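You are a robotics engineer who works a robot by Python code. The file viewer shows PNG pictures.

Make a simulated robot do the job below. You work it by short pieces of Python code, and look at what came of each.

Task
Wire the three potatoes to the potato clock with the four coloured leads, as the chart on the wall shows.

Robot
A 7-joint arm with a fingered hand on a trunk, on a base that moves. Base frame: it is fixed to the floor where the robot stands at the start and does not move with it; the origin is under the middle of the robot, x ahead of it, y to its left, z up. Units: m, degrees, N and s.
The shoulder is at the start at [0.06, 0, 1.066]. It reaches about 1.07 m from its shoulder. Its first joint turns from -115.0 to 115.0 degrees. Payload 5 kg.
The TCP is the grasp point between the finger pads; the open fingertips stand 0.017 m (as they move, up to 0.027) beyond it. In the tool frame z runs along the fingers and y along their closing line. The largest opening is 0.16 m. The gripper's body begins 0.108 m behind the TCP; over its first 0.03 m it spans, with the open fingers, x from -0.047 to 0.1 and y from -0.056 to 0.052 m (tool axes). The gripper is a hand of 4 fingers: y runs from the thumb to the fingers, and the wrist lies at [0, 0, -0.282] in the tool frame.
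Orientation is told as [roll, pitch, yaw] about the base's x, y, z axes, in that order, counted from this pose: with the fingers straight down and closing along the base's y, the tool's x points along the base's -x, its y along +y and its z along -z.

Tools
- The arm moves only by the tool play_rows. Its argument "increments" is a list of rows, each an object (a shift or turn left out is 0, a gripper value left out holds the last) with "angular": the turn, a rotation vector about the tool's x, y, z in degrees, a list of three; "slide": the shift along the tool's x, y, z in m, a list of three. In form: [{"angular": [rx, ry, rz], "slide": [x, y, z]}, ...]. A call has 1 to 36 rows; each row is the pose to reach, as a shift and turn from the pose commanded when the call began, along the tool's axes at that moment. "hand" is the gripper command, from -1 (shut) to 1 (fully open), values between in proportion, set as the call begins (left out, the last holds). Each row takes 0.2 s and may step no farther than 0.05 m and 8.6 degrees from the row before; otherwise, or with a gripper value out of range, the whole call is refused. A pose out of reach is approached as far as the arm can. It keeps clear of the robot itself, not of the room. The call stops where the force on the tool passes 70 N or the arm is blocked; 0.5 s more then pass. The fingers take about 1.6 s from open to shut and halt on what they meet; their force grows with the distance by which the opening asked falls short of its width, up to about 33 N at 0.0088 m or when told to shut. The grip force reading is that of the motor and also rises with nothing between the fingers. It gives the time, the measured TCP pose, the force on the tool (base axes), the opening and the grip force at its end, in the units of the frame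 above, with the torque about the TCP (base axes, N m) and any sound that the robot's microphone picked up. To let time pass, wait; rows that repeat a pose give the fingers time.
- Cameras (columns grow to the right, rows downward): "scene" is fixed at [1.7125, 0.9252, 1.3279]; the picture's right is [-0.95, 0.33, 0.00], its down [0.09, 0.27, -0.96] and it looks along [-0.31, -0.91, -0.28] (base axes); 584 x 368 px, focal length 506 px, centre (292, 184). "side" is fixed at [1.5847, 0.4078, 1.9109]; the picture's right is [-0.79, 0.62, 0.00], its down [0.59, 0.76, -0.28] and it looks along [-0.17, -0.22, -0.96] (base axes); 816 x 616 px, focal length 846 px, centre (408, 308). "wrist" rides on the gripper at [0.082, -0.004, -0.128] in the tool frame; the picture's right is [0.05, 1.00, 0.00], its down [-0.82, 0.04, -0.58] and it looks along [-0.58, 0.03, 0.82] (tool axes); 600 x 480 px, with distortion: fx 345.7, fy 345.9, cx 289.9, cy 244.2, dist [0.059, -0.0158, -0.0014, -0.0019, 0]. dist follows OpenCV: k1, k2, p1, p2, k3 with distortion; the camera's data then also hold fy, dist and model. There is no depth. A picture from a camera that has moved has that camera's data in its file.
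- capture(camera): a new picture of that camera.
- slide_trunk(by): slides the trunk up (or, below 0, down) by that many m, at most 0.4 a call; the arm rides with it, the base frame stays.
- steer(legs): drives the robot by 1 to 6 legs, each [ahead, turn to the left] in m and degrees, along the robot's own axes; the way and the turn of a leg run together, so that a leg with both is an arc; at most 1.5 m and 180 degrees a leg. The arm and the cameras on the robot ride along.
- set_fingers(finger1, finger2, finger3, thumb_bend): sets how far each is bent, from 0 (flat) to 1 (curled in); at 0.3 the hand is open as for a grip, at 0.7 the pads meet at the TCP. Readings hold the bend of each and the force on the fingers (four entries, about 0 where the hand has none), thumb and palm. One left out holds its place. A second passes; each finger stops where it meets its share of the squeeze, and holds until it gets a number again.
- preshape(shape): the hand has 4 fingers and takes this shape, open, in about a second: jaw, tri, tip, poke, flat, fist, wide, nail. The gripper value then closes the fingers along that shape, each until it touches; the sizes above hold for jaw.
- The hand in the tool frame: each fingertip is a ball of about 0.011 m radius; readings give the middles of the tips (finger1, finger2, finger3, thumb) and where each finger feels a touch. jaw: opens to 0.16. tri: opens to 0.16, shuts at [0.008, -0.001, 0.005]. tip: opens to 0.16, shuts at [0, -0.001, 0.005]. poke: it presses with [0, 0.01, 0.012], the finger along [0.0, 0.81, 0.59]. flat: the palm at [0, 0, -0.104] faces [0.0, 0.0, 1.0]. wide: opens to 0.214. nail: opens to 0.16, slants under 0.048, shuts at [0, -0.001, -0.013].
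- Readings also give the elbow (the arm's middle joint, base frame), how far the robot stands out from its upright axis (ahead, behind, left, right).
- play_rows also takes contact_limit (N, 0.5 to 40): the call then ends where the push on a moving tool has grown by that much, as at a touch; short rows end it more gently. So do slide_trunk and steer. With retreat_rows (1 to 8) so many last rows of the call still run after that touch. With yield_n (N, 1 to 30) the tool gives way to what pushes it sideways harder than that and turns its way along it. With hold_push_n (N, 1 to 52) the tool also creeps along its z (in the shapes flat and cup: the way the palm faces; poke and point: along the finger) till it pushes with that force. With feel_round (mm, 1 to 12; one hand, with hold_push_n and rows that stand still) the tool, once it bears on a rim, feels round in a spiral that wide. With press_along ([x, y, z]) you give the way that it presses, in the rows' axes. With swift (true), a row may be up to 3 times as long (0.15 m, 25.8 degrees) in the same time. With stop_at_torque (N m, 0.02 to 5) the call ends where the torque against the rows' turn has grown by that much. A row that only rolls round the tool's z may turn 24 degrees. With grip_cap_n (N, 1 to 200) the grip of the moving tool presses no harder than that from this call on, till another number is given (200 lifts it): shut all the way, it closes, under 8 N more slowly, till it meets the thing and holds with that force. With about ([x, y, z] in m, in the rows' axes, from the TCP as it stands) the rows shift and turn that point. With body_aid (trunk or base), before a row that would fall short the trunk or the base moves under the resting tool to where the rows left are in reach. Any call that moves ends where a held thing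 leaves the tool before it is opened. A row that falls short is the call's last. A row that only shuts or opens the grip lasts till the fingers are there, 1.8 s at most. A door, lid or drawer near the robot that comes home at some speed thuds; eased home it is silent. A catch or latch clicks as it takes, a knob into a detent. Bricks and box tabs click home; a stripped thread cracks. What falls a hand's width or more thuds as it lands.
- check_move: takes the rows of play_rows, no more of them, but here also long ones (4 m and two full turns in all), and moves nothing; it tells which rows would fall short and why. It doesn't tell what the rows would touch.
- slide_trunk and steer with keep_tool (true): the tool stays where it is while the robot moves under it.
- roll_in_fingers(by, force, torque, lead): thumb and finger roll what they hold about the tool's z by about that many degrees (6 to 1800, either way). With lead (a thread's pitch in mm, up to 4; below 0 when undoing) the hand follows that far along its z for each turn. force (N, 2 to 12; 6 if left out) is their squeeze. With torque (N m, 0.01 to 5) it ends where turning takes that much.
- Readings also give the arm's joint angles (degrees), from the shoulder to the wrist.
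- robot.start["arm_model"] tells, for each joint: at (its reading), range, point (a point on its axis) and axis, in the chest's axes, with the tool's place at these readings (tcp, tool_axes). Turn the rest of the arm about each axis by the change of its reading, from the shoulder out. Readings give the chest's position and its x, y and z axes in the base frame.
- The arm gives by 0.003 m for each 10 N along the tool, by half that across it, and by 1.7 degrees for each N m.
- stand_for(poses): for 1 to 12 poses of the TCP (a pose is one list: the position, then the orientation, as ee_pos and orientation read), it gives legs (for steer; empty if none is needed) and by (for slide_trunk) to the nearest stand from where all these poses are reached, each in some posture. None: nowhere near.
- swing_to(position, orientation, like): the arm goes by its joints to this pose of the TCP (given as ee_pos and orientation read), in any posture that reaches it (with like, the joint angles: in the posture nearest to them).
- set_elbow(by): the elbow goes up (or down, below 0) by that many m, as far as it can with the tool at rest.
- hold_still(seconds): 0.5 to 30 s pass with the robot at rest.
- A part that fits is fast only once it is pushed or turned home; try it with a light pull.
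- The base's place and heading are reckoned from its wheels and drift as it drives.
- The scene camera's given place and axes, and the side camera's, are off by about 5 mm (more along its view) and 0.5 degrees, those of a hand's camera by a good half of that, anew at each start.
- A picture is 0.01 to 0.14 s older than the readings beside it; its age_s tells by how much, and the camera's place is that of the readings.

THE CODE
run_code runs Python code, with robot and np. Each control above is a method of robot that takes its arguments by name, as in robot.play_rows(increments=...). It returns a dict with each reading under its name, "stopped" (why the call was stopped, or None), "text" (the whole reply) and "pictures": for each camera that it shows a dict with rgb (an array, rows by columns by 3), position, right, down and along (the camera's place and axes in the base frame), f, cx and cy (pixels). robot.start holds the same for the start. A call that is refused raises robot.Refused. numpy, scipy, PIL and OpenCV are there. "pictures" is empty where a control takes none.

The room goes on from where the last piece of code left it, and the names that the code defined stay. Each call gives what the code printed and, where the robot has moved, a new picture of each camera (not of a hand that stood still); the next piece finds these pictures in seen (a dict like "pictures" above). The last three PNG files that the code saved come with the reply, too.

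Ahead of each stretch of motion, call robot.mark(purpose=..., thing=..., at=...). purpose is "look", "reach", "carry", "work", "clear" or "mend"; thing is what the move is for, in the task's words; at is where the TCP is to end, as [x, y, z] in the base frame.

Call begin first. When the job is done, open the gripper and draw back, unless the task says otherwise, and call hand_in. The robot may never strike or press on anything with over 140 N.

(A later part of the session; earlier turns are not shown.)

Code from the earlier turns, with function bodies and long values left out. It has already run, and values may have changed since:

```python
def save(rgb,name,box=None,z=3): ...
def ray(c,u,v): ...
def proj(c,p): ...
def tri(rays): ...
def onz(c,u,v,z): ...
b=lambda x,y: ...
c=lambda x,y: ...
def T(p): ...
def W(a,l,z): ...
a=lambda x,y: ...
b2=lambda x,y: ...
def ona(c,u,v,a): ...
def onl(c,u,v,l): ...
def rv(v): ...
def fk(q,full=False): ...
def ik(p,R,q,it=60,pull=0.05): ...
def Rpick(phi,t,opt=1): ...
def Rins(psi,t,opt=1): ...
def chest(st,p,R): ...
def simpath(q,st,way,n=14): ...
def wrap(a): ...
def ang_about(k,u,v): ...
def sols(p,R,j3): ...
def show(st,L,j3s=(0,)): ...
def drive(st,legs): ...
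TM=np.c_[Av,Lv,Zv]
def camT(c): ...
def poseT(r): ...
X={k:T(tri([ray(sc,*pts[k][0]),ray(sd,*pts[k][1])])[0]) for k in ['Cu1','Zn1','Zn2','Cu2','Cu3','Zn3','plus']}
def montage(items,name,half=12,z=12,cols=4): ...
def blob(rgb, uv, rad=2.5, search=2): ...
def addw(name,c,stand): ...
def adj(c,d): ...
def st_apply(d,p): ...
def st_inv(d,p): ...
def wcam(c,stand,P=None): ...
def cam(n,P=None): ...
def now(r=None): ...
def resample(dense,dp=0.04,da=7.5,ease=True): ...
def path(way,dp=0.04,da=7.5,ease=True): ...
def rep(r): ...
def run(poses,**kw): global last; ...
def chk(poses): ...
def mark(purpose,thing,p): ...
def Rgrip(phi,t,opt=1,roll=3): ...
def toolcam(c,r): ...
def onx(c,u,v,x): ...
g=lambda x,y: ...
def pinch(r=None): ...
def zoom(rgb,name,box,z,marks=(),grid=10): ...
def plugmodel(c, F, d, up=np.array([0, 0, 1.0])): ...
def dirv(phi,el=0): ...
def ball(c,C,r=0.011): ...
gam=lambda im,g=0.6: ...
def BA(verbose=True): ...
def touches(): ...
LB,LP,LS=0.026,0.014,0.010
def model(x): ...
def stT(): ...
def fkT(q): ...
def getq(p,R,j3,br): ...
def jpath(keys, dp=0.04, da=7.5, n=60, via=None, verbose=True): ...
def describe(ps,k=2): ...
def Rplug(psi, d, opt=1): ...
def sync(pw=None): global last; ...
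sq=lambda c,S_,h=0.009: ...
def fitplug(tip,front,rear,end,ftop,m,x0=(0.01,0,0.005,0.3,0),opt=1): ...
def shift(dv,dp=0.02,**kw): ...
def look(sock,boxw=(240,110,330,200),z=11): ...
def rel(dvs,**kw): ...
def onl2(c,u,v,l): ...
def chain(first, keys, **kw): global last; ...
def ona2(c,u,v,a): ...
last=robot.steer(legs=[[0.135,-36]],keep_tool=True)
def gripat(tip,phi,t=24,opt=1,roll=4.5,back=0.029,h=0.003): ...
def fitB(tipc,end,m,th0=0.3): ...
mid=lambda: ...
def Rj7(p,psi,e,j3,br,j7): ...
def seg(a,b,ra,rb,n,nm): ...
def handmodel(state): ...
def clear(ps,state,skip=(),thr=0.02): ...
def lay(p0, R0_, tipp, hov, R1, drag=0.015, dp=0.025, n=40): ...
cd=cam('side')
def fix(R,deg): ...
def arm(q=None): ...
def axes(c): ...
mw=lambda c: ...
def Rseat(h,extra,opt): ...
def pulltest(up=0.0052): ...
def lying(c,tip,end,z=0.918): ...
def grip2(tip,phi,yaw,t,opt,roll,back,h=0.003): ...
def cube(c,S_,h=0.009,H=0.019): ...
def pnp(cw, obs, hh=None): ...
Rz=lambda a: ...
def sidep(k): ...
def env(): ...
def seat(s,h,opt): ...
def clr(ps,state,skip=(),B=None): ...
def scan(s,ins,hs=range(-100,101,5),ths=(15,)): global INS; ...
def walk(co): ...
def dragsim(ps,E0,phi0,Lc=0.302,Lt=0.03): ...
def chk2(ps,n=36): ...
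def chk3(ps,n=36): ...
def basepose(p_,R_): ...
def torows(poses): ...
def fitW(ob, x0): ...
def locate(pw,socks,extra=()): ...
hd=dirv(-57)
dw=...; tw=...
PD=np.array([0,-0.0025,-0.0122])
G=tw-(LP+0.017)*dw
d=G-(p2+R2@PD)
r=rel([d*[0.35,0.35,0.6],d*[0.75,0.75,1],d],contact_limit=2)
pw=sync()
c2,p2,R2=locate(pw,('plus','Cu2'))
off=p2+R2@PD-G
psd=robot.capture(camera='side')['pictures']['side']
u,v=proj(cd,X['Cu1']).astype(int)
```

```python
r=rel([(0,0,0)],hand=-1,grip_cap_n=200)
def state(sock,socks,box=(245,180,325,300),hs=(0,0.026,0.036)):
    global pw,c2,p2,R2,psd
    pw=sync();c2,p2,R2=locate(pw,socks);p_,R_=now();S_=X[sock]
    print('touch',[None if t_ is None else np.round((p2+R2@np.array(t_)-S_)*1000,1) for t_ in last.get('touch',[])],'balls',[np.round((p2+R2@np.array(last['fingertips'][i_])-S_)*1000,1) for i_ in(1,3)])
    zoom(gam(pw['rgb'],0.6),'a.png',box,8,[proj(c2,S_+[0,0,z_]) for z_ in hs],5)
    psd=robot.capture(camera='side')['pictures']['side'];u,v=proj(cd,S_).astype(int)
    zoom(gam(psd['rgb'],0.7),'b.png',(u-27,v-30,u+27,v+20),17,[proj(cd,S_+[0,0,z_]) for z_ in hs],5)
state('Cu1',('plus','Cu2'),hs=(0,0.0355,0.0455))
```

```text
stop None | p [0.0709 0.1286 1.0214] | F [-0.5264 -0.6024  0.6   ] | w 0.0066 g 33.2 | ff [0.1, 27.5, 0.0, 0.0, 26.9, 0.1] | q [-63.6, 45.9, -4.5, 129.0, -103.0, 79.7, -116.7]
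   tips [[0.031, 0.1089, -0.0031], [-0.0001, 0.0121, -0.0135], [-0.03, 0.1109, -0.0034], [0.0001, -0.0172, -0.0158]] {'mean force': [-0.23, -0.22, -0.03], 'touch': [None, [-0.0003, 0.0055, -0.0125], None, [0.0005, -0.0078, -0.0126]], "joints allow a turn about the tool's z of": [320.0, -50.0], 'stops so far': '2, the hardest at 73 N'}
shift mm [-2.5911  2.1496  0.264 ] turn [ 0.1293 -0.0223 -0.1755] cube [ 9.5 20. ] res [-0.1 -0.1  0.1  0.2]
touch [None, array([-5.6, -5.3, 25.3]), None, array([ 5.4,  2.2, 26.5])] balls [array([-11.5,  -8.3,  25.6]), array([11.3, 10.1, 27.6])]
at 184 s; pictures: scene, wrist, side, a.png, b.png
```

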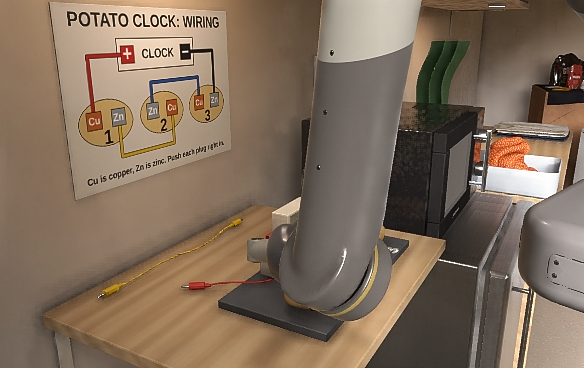

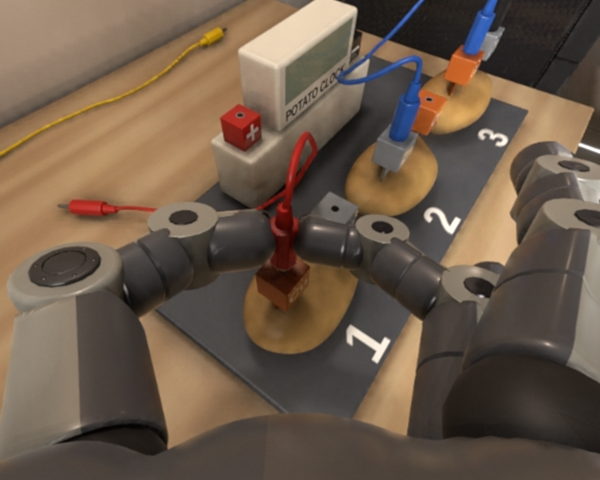

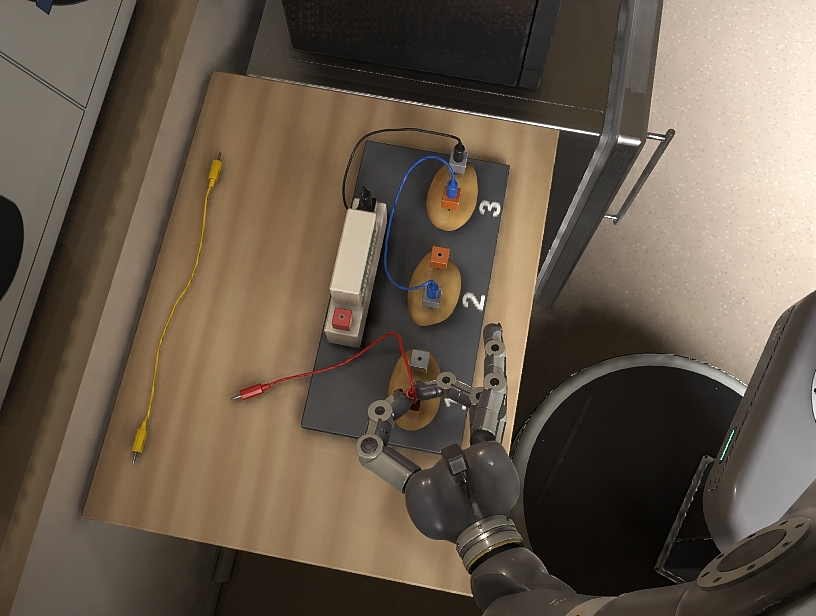

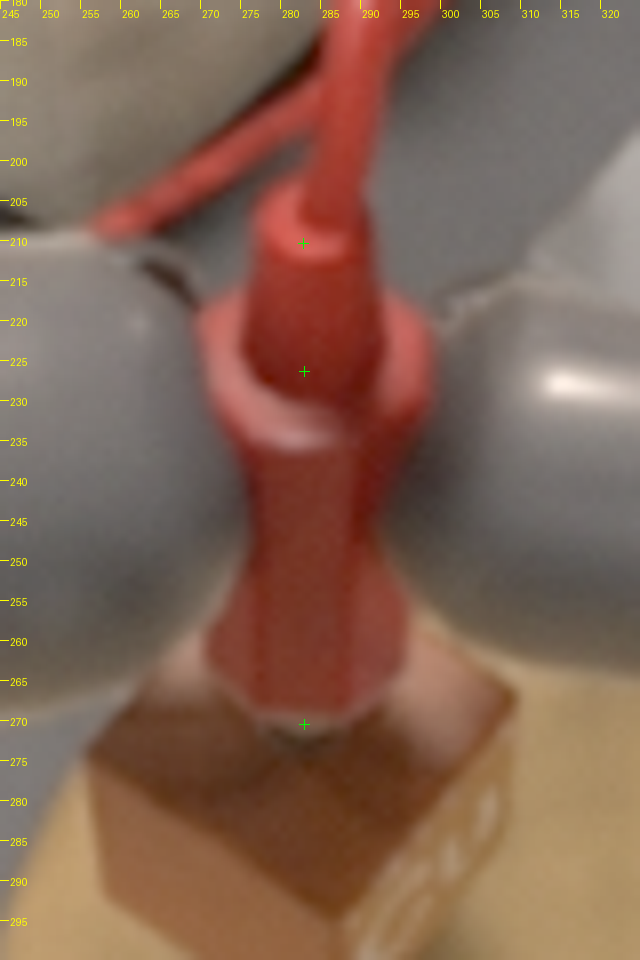

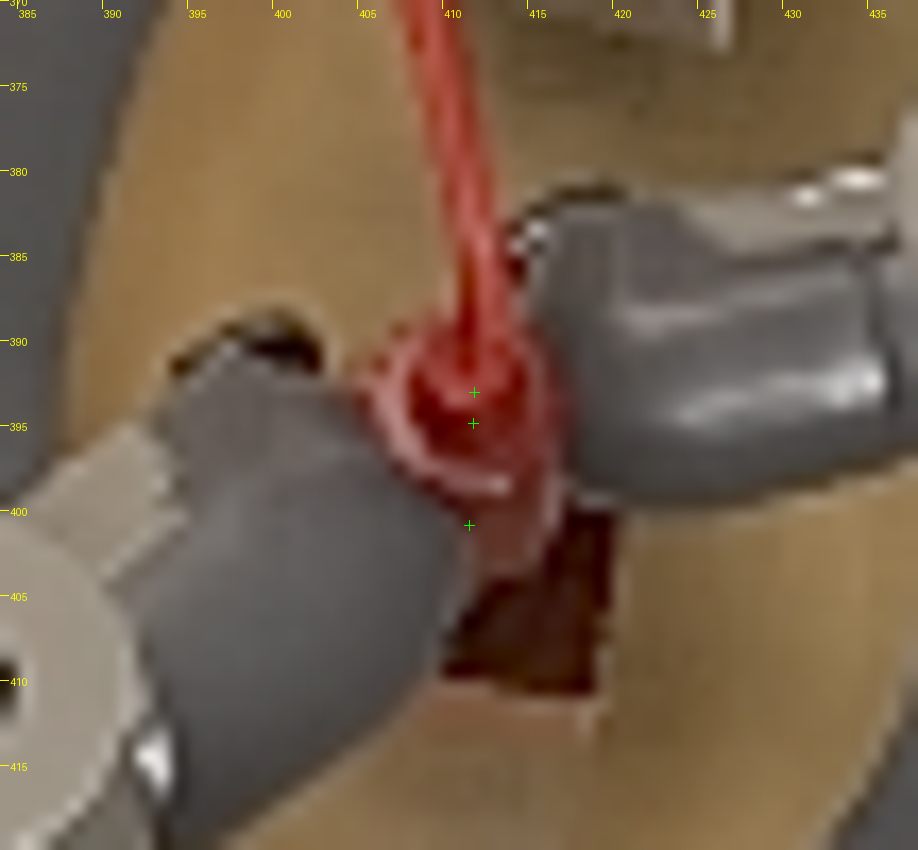

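```python
mark('work','red plug into Cu of potato 1',now()[0]-[0,0,0.009]);z0=now()[0][2]
r=rel([(0,0.0006,-z_) for z_ in(0.002,0.005,0.008,0.011,0.0135,0.0155)],contact_limit=22);print(r.get('heard'))
state('Cu1',('plus','Cu2'));print(z0-now()[0][2])
```

```text
stop None | p [0.0715 0.1296 1.0122] | F [-0.2361  1.4015 21.7   ] | w 0.0071 g 33.0 | ff [0.0, 29.8, 0.1, 0.1, 30.3, 0.0] | q [-63.4, 47.6, -4.3, 128.2, -103.2, 79.6, -115.4]
   tips [[0.0303, 0.0948, 0.0049], [-0.0001, 0.0121, -0.0135], [-0.0299, 0.0952, 0.0037], [0.0001, -0.0172, -0.0158]] {'touch': [None, [-0.0003, 0.0058, -0.012], None, [0.0013, -0.0085, -0.014]], "joints allow a turn about the tool's z of": [320.0, -50.0], 'heard': 'snap', 'stops so far': '2, the hardest at 73 N'}
snap
shift mm [-1.9724  0.8865 -0.5685] turn [ 0.095   0.0018 -0.1218] cube [ 9.5 20. ] res [-0.  -0.1  0.1  0.1]
touch [None, array([-5.7, -5.1, 15.4]), None, array([ 5.2,  4.1, 18.1])] balls [array([-11.6,  -7.6,  15.8]), array([11.2, 10.8, 18. ])]
0.008898223633067248
at 185 s; pictures: scene, wrist, side, a.png, b.png
```

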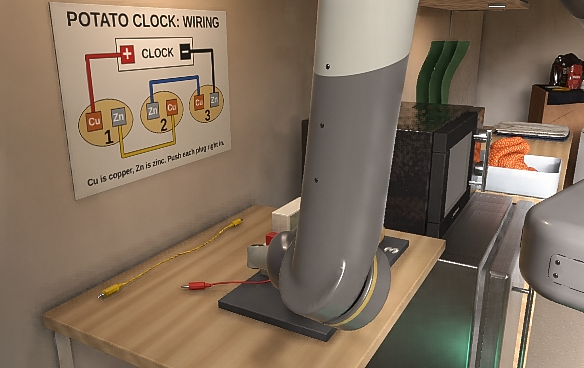

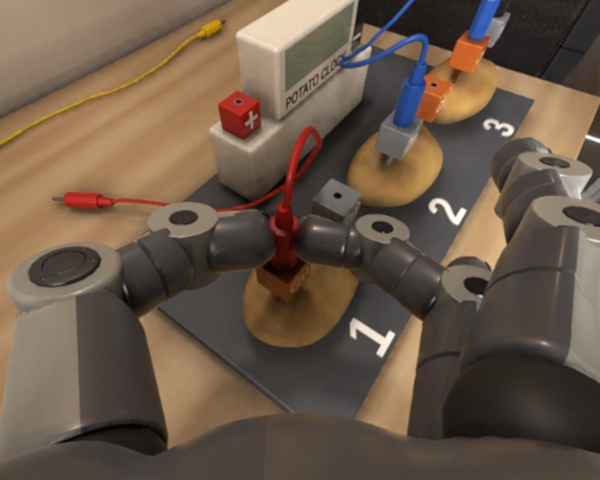

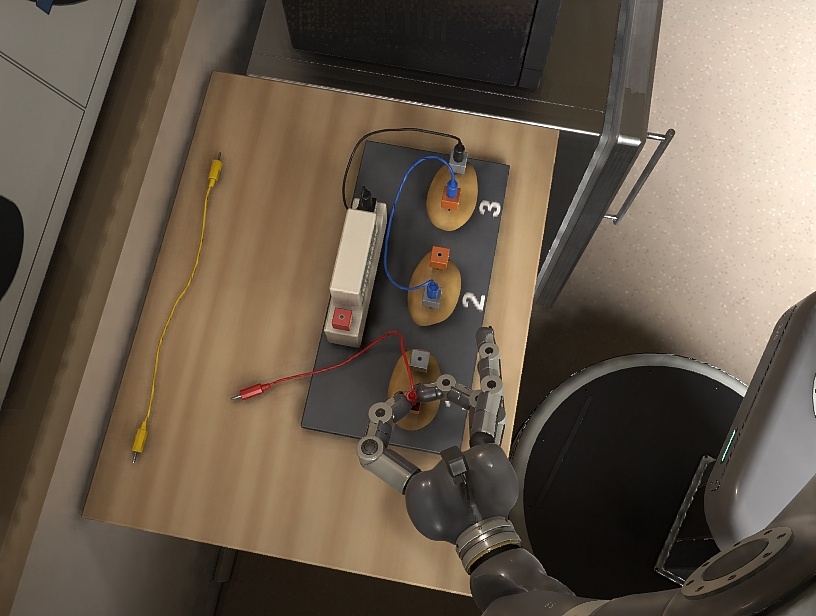

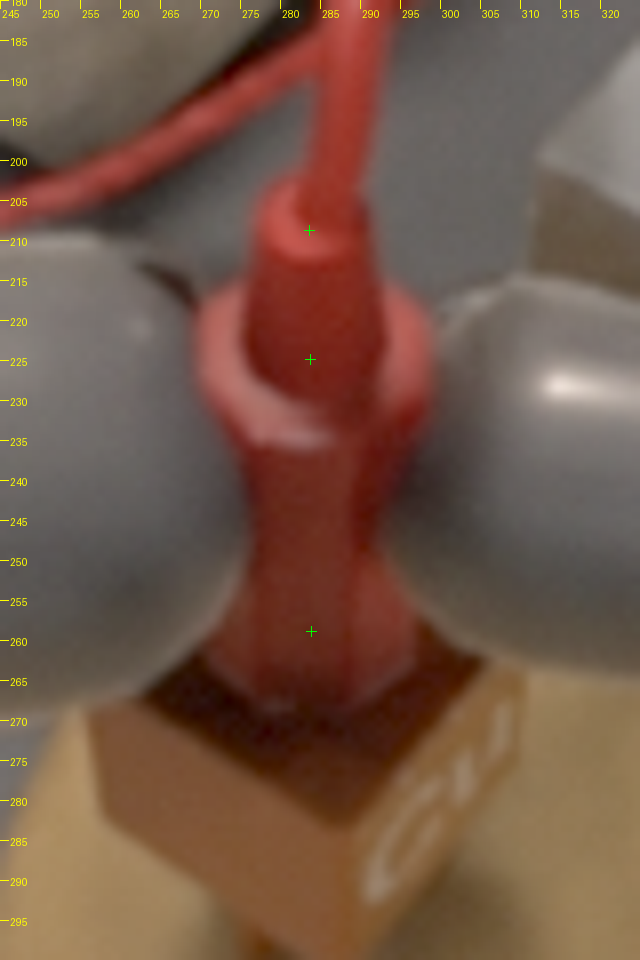

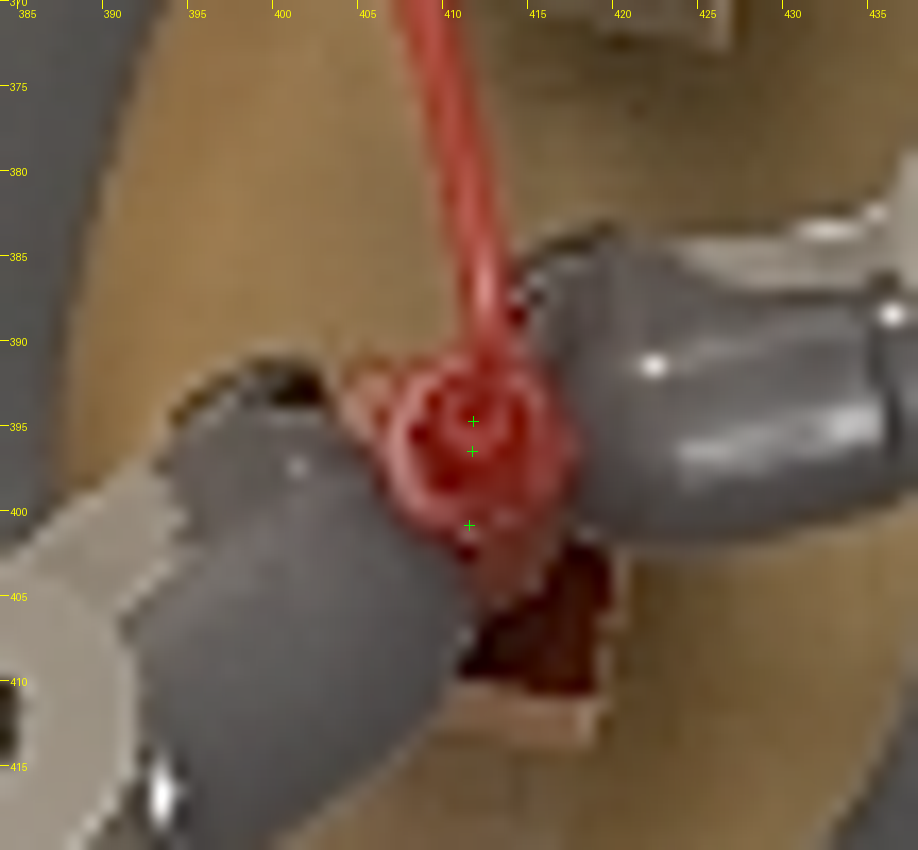

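```python
f,dz=pulltest(0.0082);print(f,dz,last.get('heard'))
state('Cu1',('plus','Cu2'))
```

```text
stop None | p [0.0706 0.13   1.0126] | F [-2.0514  0.9959  0.    ] | w 0.0067 g 32.9 | ff [0.0, 28.6, 0.1, 0.0, 27.4, 0.0] | q [-63.6, 47.2, -4.5, 128.5, -103.2, 79.5, -115.9]
   tips [[0.0303, 0.0948, 0.0049], [-0.0001, 0.0121, -0.0135], [-0.0299, 0.0952, 0.0037], [0.0001, -0.0172, -0.0158]] {'mean force': [-0.59, 1.56, -0.25], 'touch': [None, [-0.0004, 0.0048, -0.0123], None, [0.0005, -0.008, -0.0128]], "joints allow a turn about the tool's z of": [320.0, -50.0], 'stops so far': '2, the hardest at 73 N'}
moved up by -0.0002
-0.25 -0.00018431498053872453 None
shift mm [-1.484   1.4121  0.989 ] turn [ 0.0498 -0.0309 -0.1043] cube [ 9.5 20. ] res [-0.1 -0.1  0.1  0.1]
touch [None, array([-5.1, -4.4, 16.9]), None, array([ 5.3,  3. , 18.4])] balls [array([-11.6,  -7.8,  17.4]), array([11.1, 10.7, 19.3])]
at 186 s; pictures: scene, wrist, side, a.png, b.png
```

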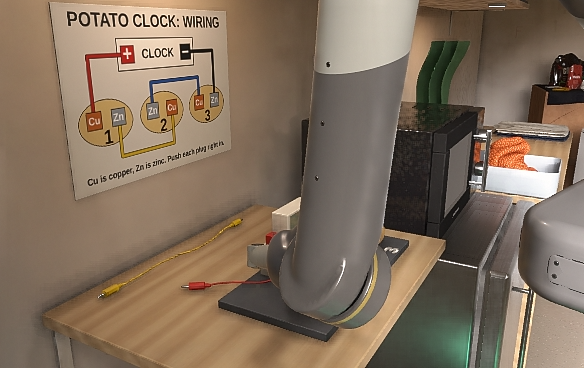

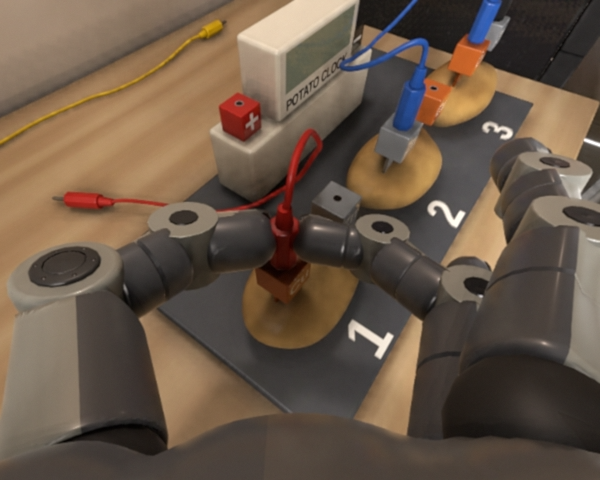

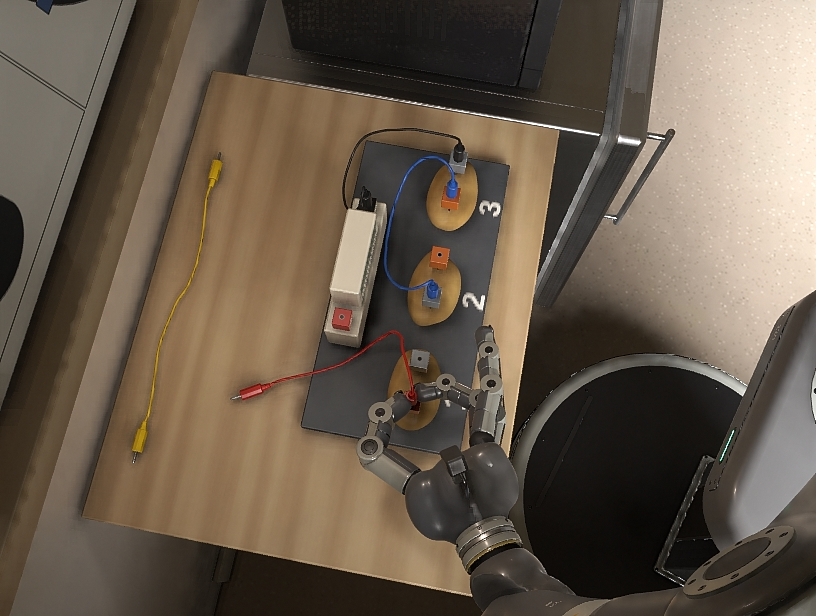

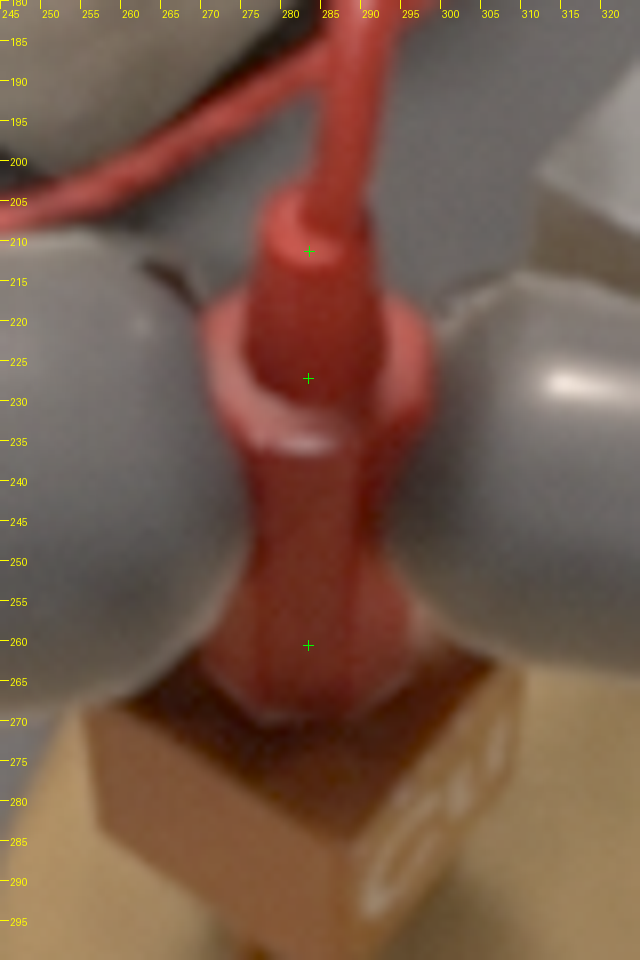

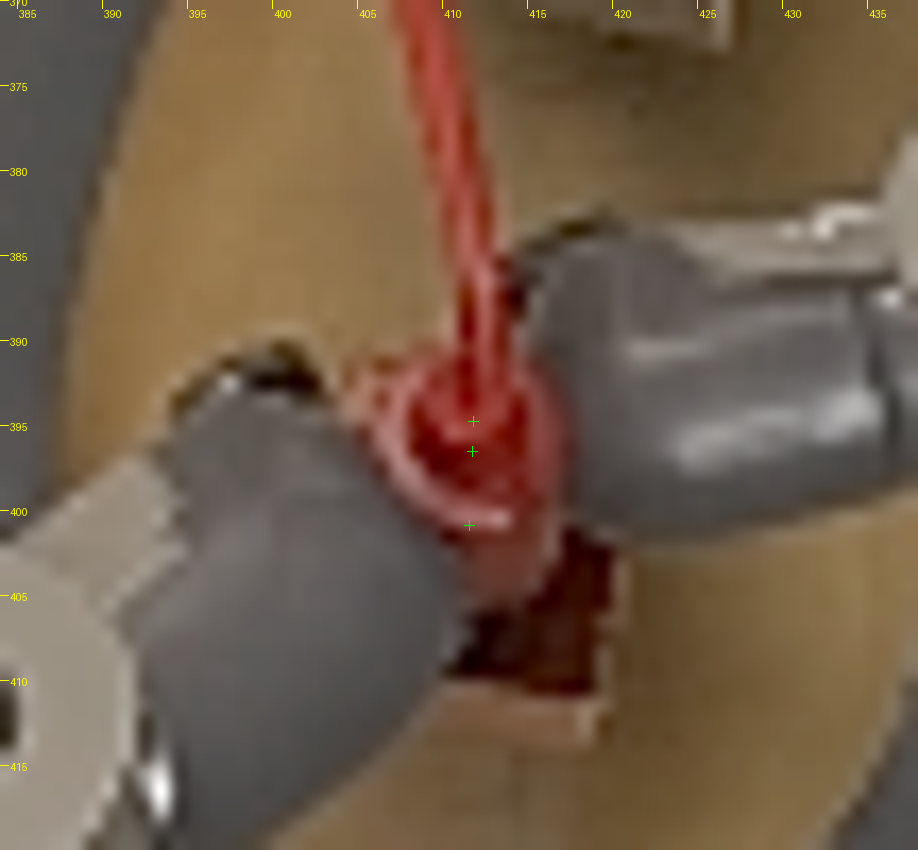

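```python
r=rel([(0,0.0003,0.0016)]*3);print(r['mean force'],r.get('heard'))
state('Cu1',('plus','Cu2'))
```

```text
stop None | p [0.0723 0.1299 1.0147] | F [-2.9347 -0.6227 -2.    ] | w 0.0062 g 32.9 | ff [0.1, 29.3, 0.0, 0.0, 26.6, 0.0] | q [-63.7, 47.1, -4.5, 128.5, -103.1, 79.6, -116.2]
   tips [[0.0303, 0.0948, 0.0049], [-0.0001, 0.0121, -0.0135], [-0.0299, 0.0952, 0.0037], [0.0001, -0.0172, -0.0158]] {'mean force': [-2.21, 2.01, -2.36], 'touch': [None, [-0.0005, 0.0054, -0.0121], None, [0.0005, -0.0073, -0.0131]], "joints allow a turn about the tool's z of": [320.0, -50.0], 'stops so far': '2, the hardest at 73 N'}
[-2.21, 2.01, -2.36] None
shift mm [-1.8323  0.5069 -0.4818] turn [ 0.1268 -0.0461 -0.1629] cube [ 9.5 20. ] res [-0.  -0.1  0.1  0.2]
touch [None, array([-5. , -4.7, 18.4]), None, array([ 5. ,  3. , 20.1])] balls [array([-11.2,  -7.6,  19. ]), array([11.5, 10.9, 21. ])]
at 187 s; pictures: scene, wrist, side, a.png, b.png
```

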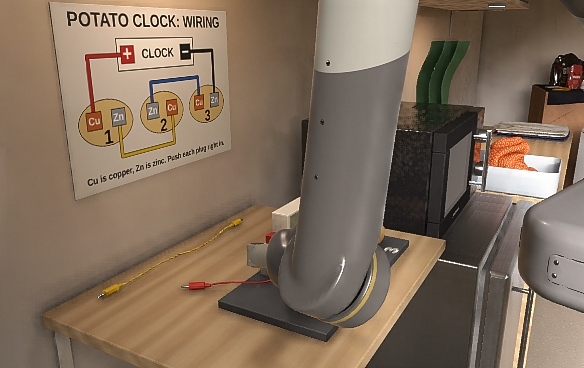

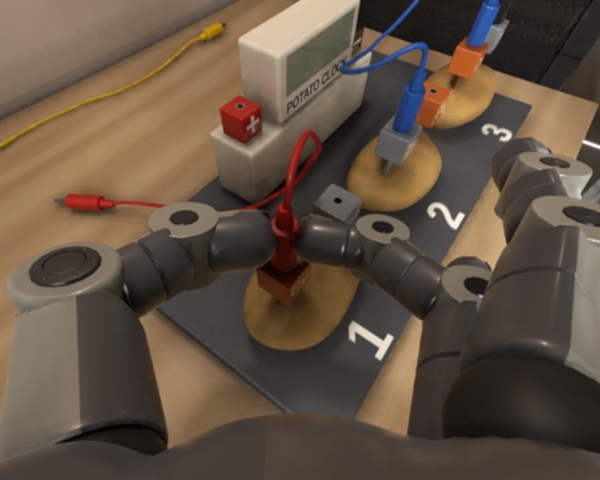

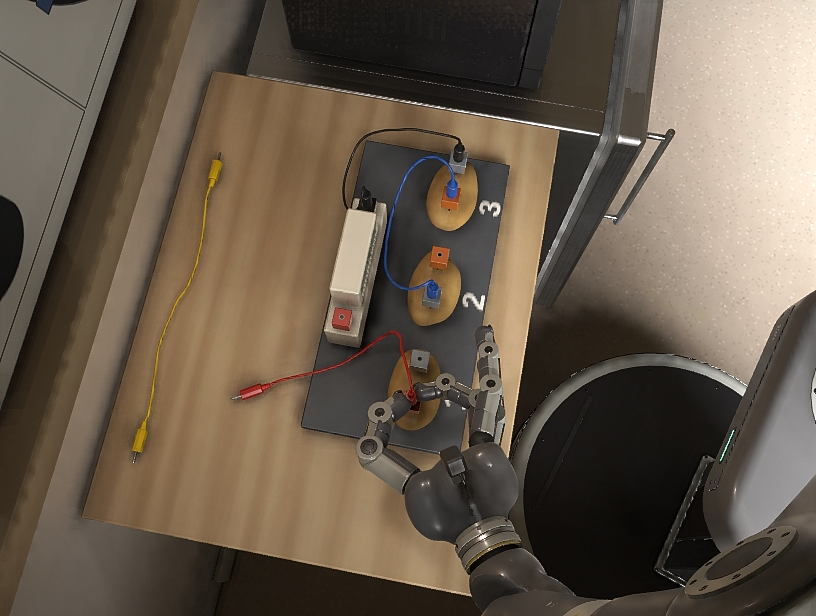

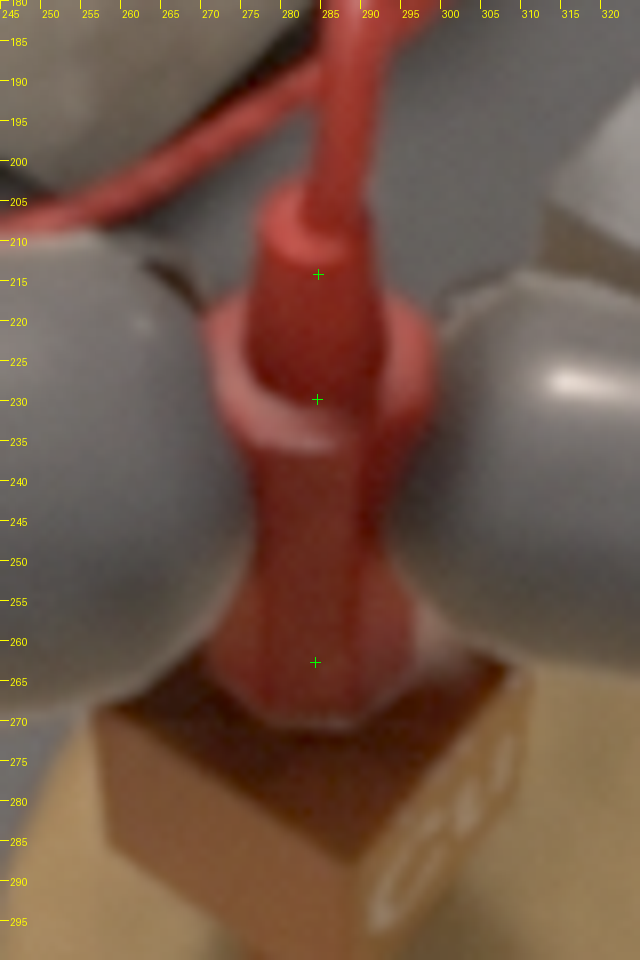

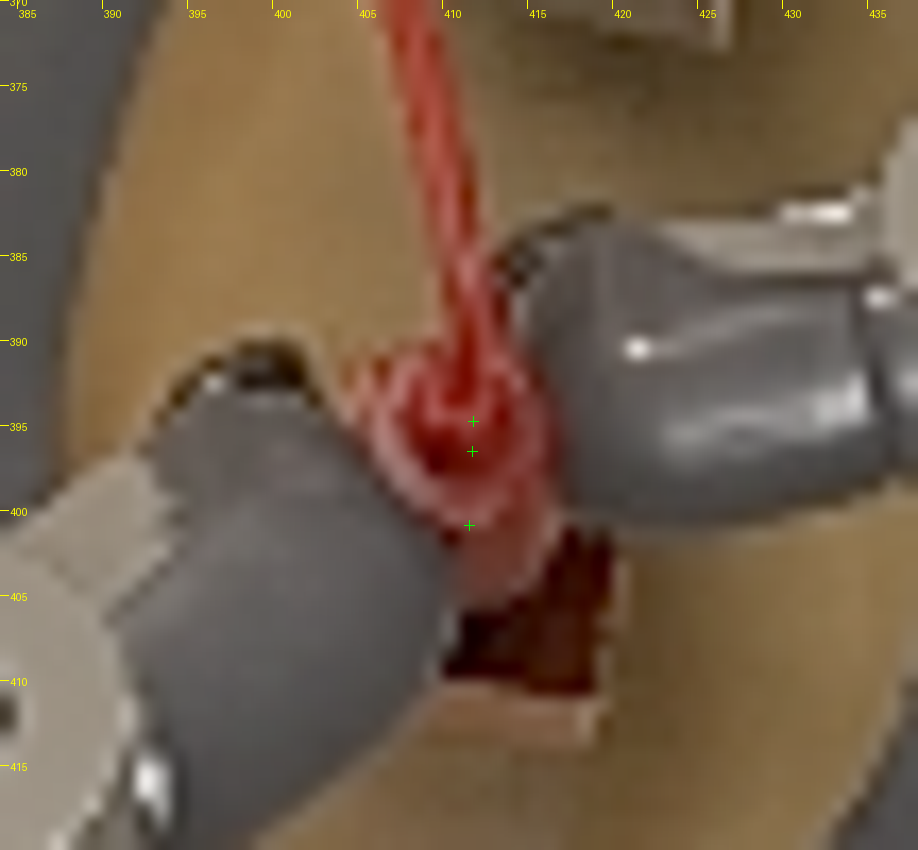

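```python
r=rel([(-0.0006,0.0006,0.002)]*3);print(r['mean force'],r.get('heard'))
state('Cu1',('plus','Cu2'))
```

```text
stop None | p [0.0712 0.1301 1.0158] | F [-1.89   -1.4029 -0.8   ] | w 0.0059 g 32.6 | ff [0.1, 28.4, 0.1, 0.1, 26.3, 0.1] | q [-63.8, 46.8, -4.5, 128.6, -103.0, 79.7, -116.3]
   tips [[0.0303, 0.0948, 0.0049], [-0.0001, 0.0121, -0.0135], [-0.0299, 0.0952, 0.0037], [0.0001, -0.0172, -0.0158]] {'mean force': [-1.81, 0.68, -0.83], 'touch': [None, [0.0003, 0.0048, -0.0117], None, [0.0016, -0.0077, -0.0128]], "joints allow a turn about the tool's z of": [320.0, -50.0], 'stops so far': '2, the hardest at 73 N'}
[-1.81, 0.68, -0.83] None
shift mm [-1.6031  1.55    0.5707] turn [ 0.0905 -0.0424 -0.1281] cube [ 9.5 20. ] res [-0.1 -0.1  0.1  0.1]
touch [None, array([-4.6, -4.5, 20.9]), None, array([ 5.3,  3.1, 22.9])] balls [array([-11.6,  -7.1,  20.9]), array([11.2, 11.3, 22.9])]
at 187 s; pictures: scene, wrist, side, a.png, b.png
```

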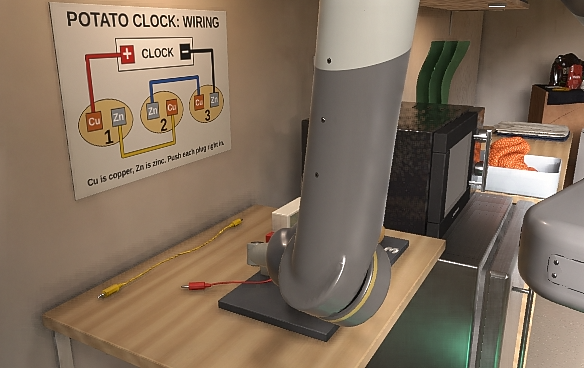

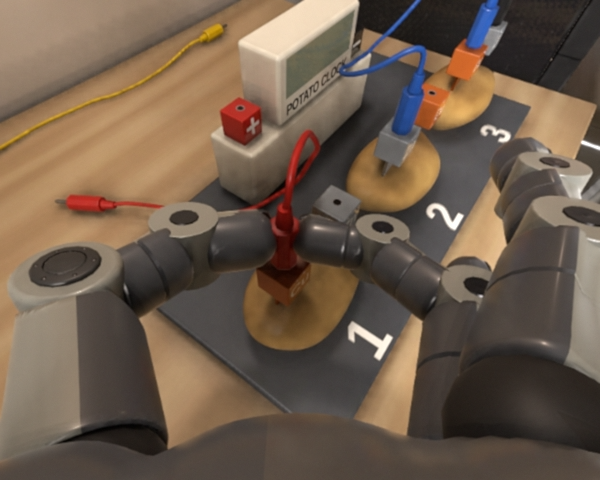

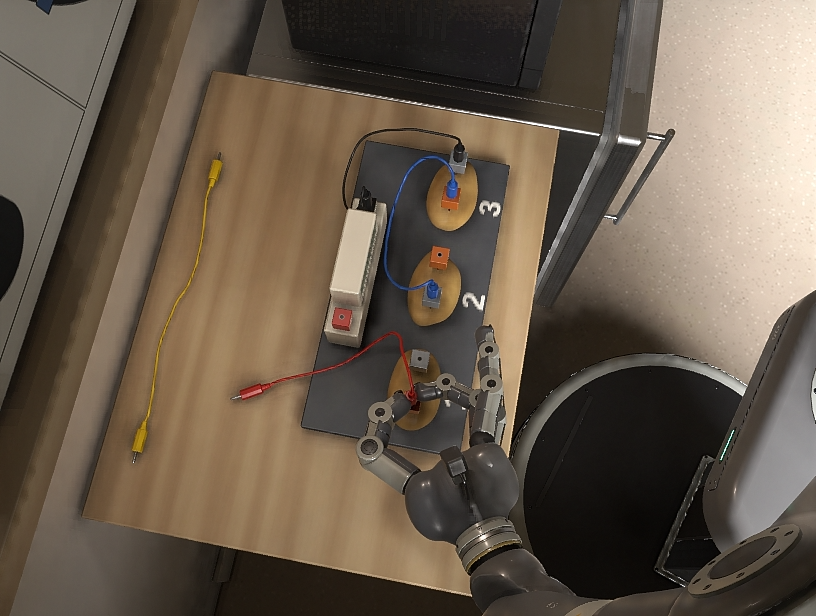

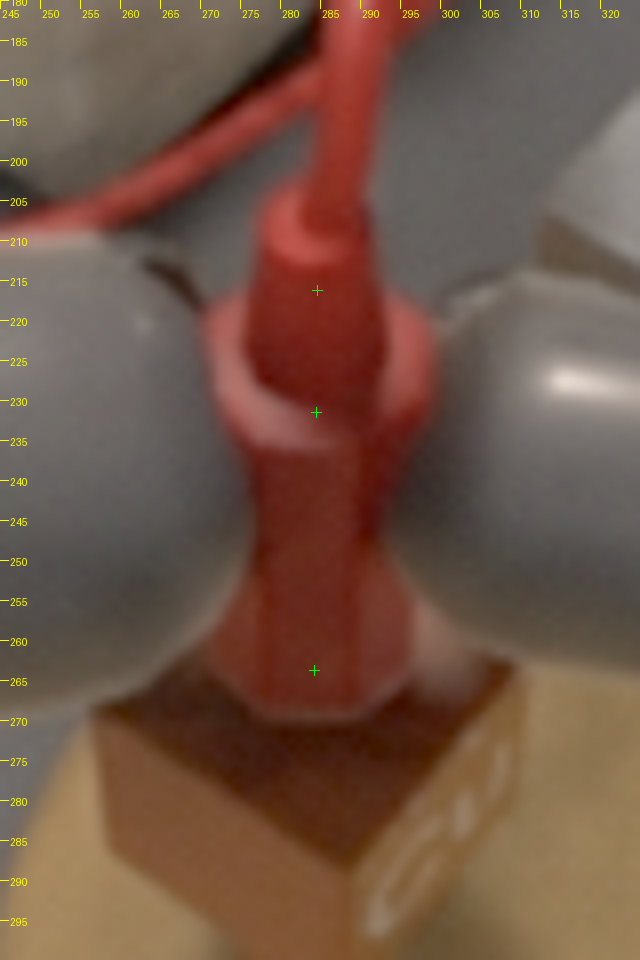

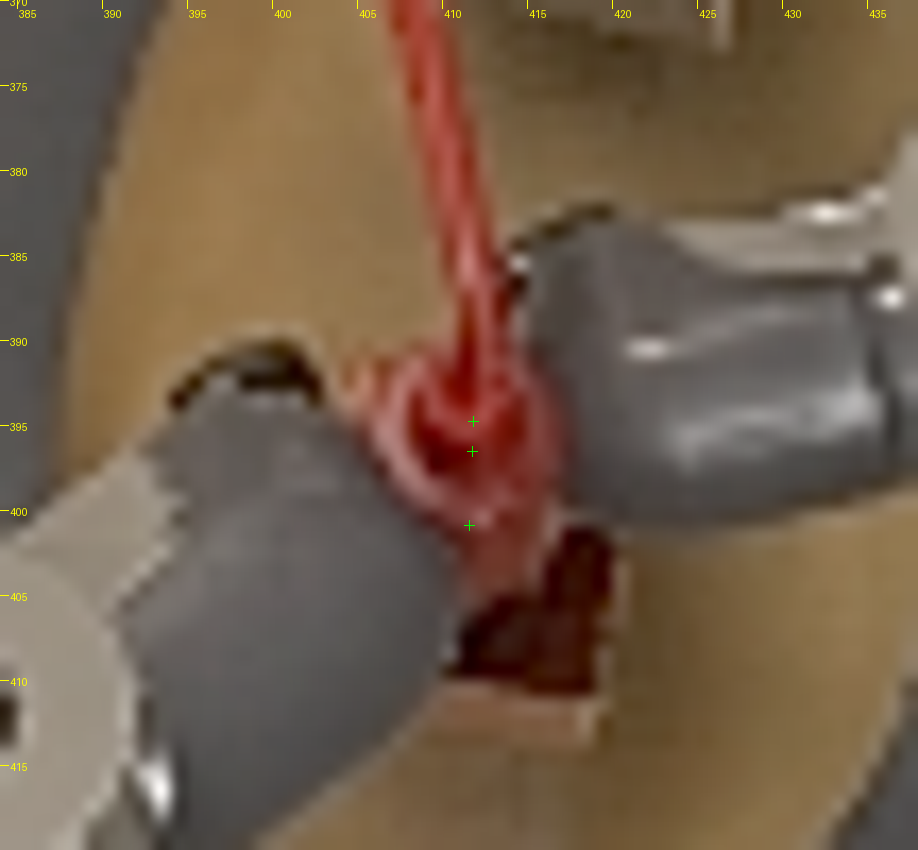

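```python
mark('mend','red plug freed by the pull: lift clear of Cu of potato 1',now()[0]+[0,0,0.0115])
r=rel([(-0.0005,0.0002,z_) for z_ in(0.003,0.006,0.009,0.0115)]);print(r.get('heard'),r['text'][-200:])
state('Cu1',('plus','Cu2'),box=(245,190,325,310),hs=(0,0.0025,0.0425,0.0525))
```

```text
stop None | p [0.0707 0.1323 1.0283] | F [ 0.8649  0.8378 -0.1   ] | w 0.0059 g 32.8 | ff [0.0, 27.8, 0.1, 0.1, 27.8, 0.0] | q [-64.0, 44.7, -4.6, 129.4, -102.5, 79.8, -117.6]
   tips [[0.0303, 0.0948, 0.0049], [-0.0001, 0.0121, -0.0135], [-0.0299, 0.0952, 0.0037], [0.0001, -0.0172, -0.0158]] {'touch': [None, [0.0005, 0.0048, -0.012], None, [0.0006, -0.0083, -0.0131]], "joints allow a turn about the tool's z of": [330.0, -50.0], 'heard': 'pop', 'stops so far': '2, the hardest at 73 N'}
pop .493, 0.302, 0.391, 0.345]
chest position: [1.1189, 0.6283, 1.2649]
chest axes: [[0.402, -0.9157, 0.0], [0.9157, 0.402, -0.0001], [0.0001, 0.0001, 1.0]]
heard: pop
stops so far: 2, the hardest at 73 N
shift mm [-2.0219  2.0082  0.3014] turn [ 0.1382 -0.0462 -0.1689] cube [ 9.5 20. ] res [-0.1 -0.1  0.1  0.2]
touch [None, array([-5.8, -3.4, 33.2]), None, array([ 4.3,  4.9, 34.2])] balls [array([-12.7,  -6.2,  32.9]), array([10. , 12.3, 35. ])]
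at 188 s; pictures: scene, wrist, side, a.png, b.png
```

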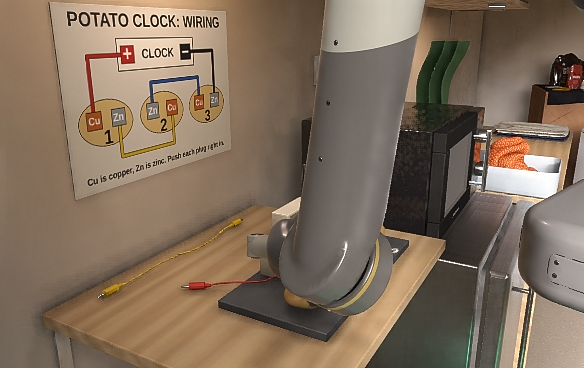

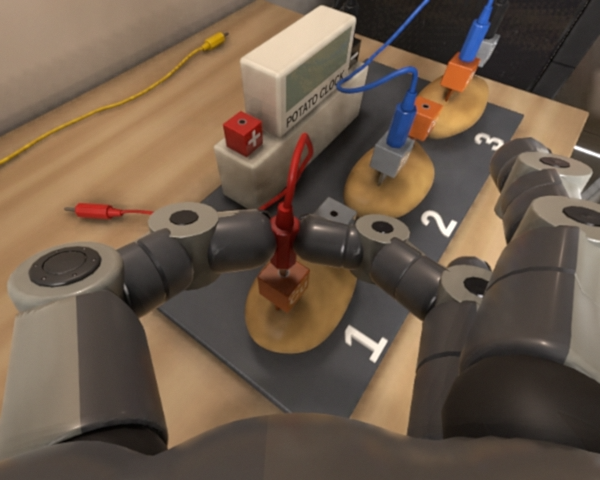

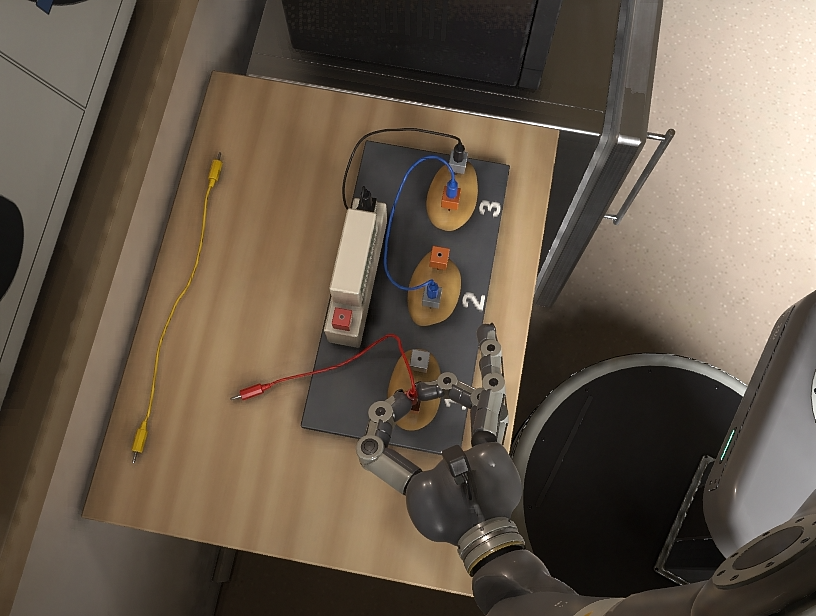

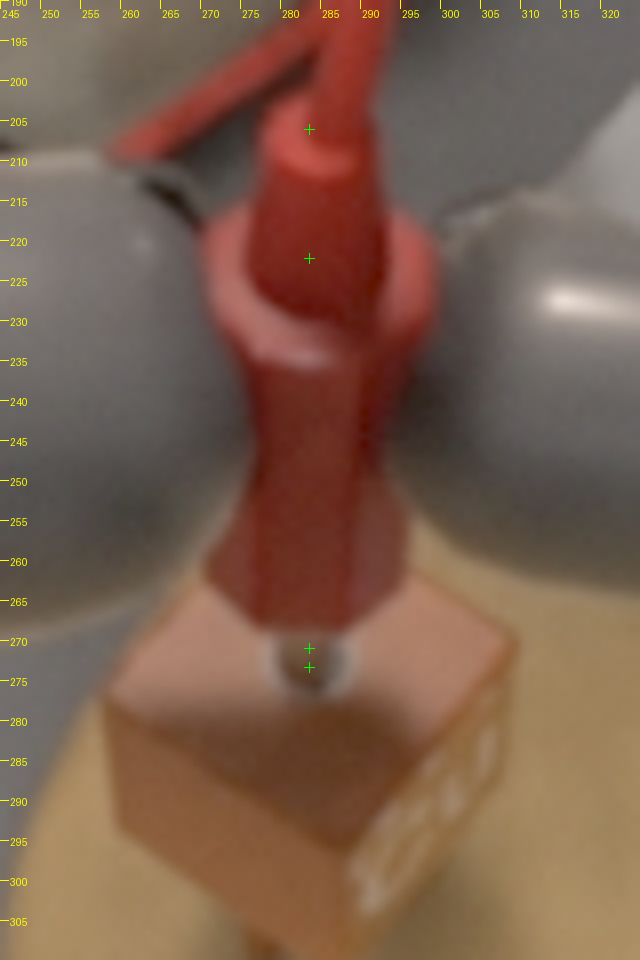

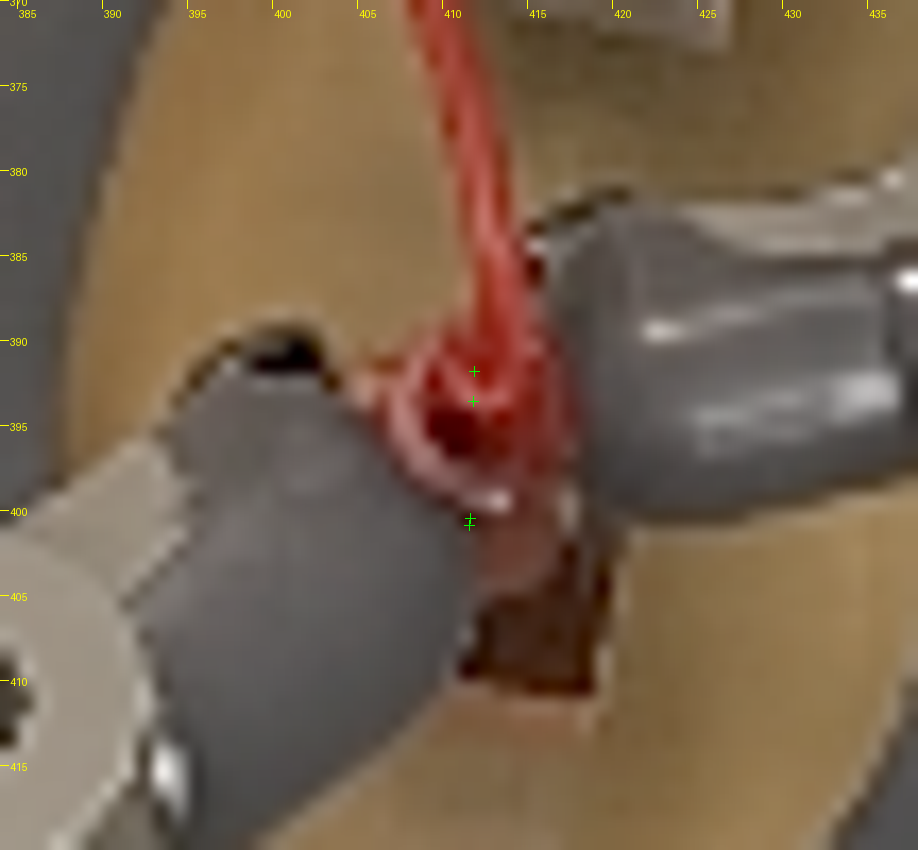

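```python
mark('work','red plug into Cu of potato 1',now()[0]-[0,0,0.0165])
def ballz(socks=('plus','Cu2'),sock='Cu1'):
    global pw,c2,p2,R2
    import io,contextlib
    pw=sync()
    with contextlib.redirect_stdout(io.StringIO()): c2,p2,R2=locate(pw,socks)
    return np.round((p2+R2@(np.array(last['fingertips'][1])+last['fingertips'][3])/2-X[sock])*1000,1)
def step(rows,lim):
    global last
    p_,R_=now();last=robot.play_rows(increments=torows([(p_+np.array(v_,float),R_) for v_ in rows]),contact_limit=lim)
    print(last['stopped'] and last['stopped'][:30],TM.T@np.array(last.get('mean force',last['wrist_force'])),last.get('heard'),end=' ');return last
d=np.array([0.0005,-0.0008,0])
r=step([d+[0,0,-z_] for z_ in(0.001,0.004,0.0075,0.0105)],9);print(ballz())
if not r['stopped']:
    r=step([(0,0,-0.002),(0,0,-0.004)],9);print(ballz())
state('Cu1',('plus','Cu2'))
```

```text
None [ 0.1601 -0.2727  3.3   ] None [-0.6  1.4 24.5]
None [0.1411 0.0095 9.    ] None [-0.9  1.6 22.5]
shift mm [-1.3884  2.5077  0.1565] turn [ 0.1073 -0.0187 -0.0858] cube [ 9.5 20. ] res [-0.1 -0.1  0.1  0.1]
touch [None, array([-5.3, -4.9, 21.2]), None, array([ 4.6,  2.8, 23.1])] balls [array([-12.3,  -7.6,  21.5]), array([10.5, 10.9, 23.6])]
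at 190 s; pictures: scene, wrist, side, a.png, b.png
```

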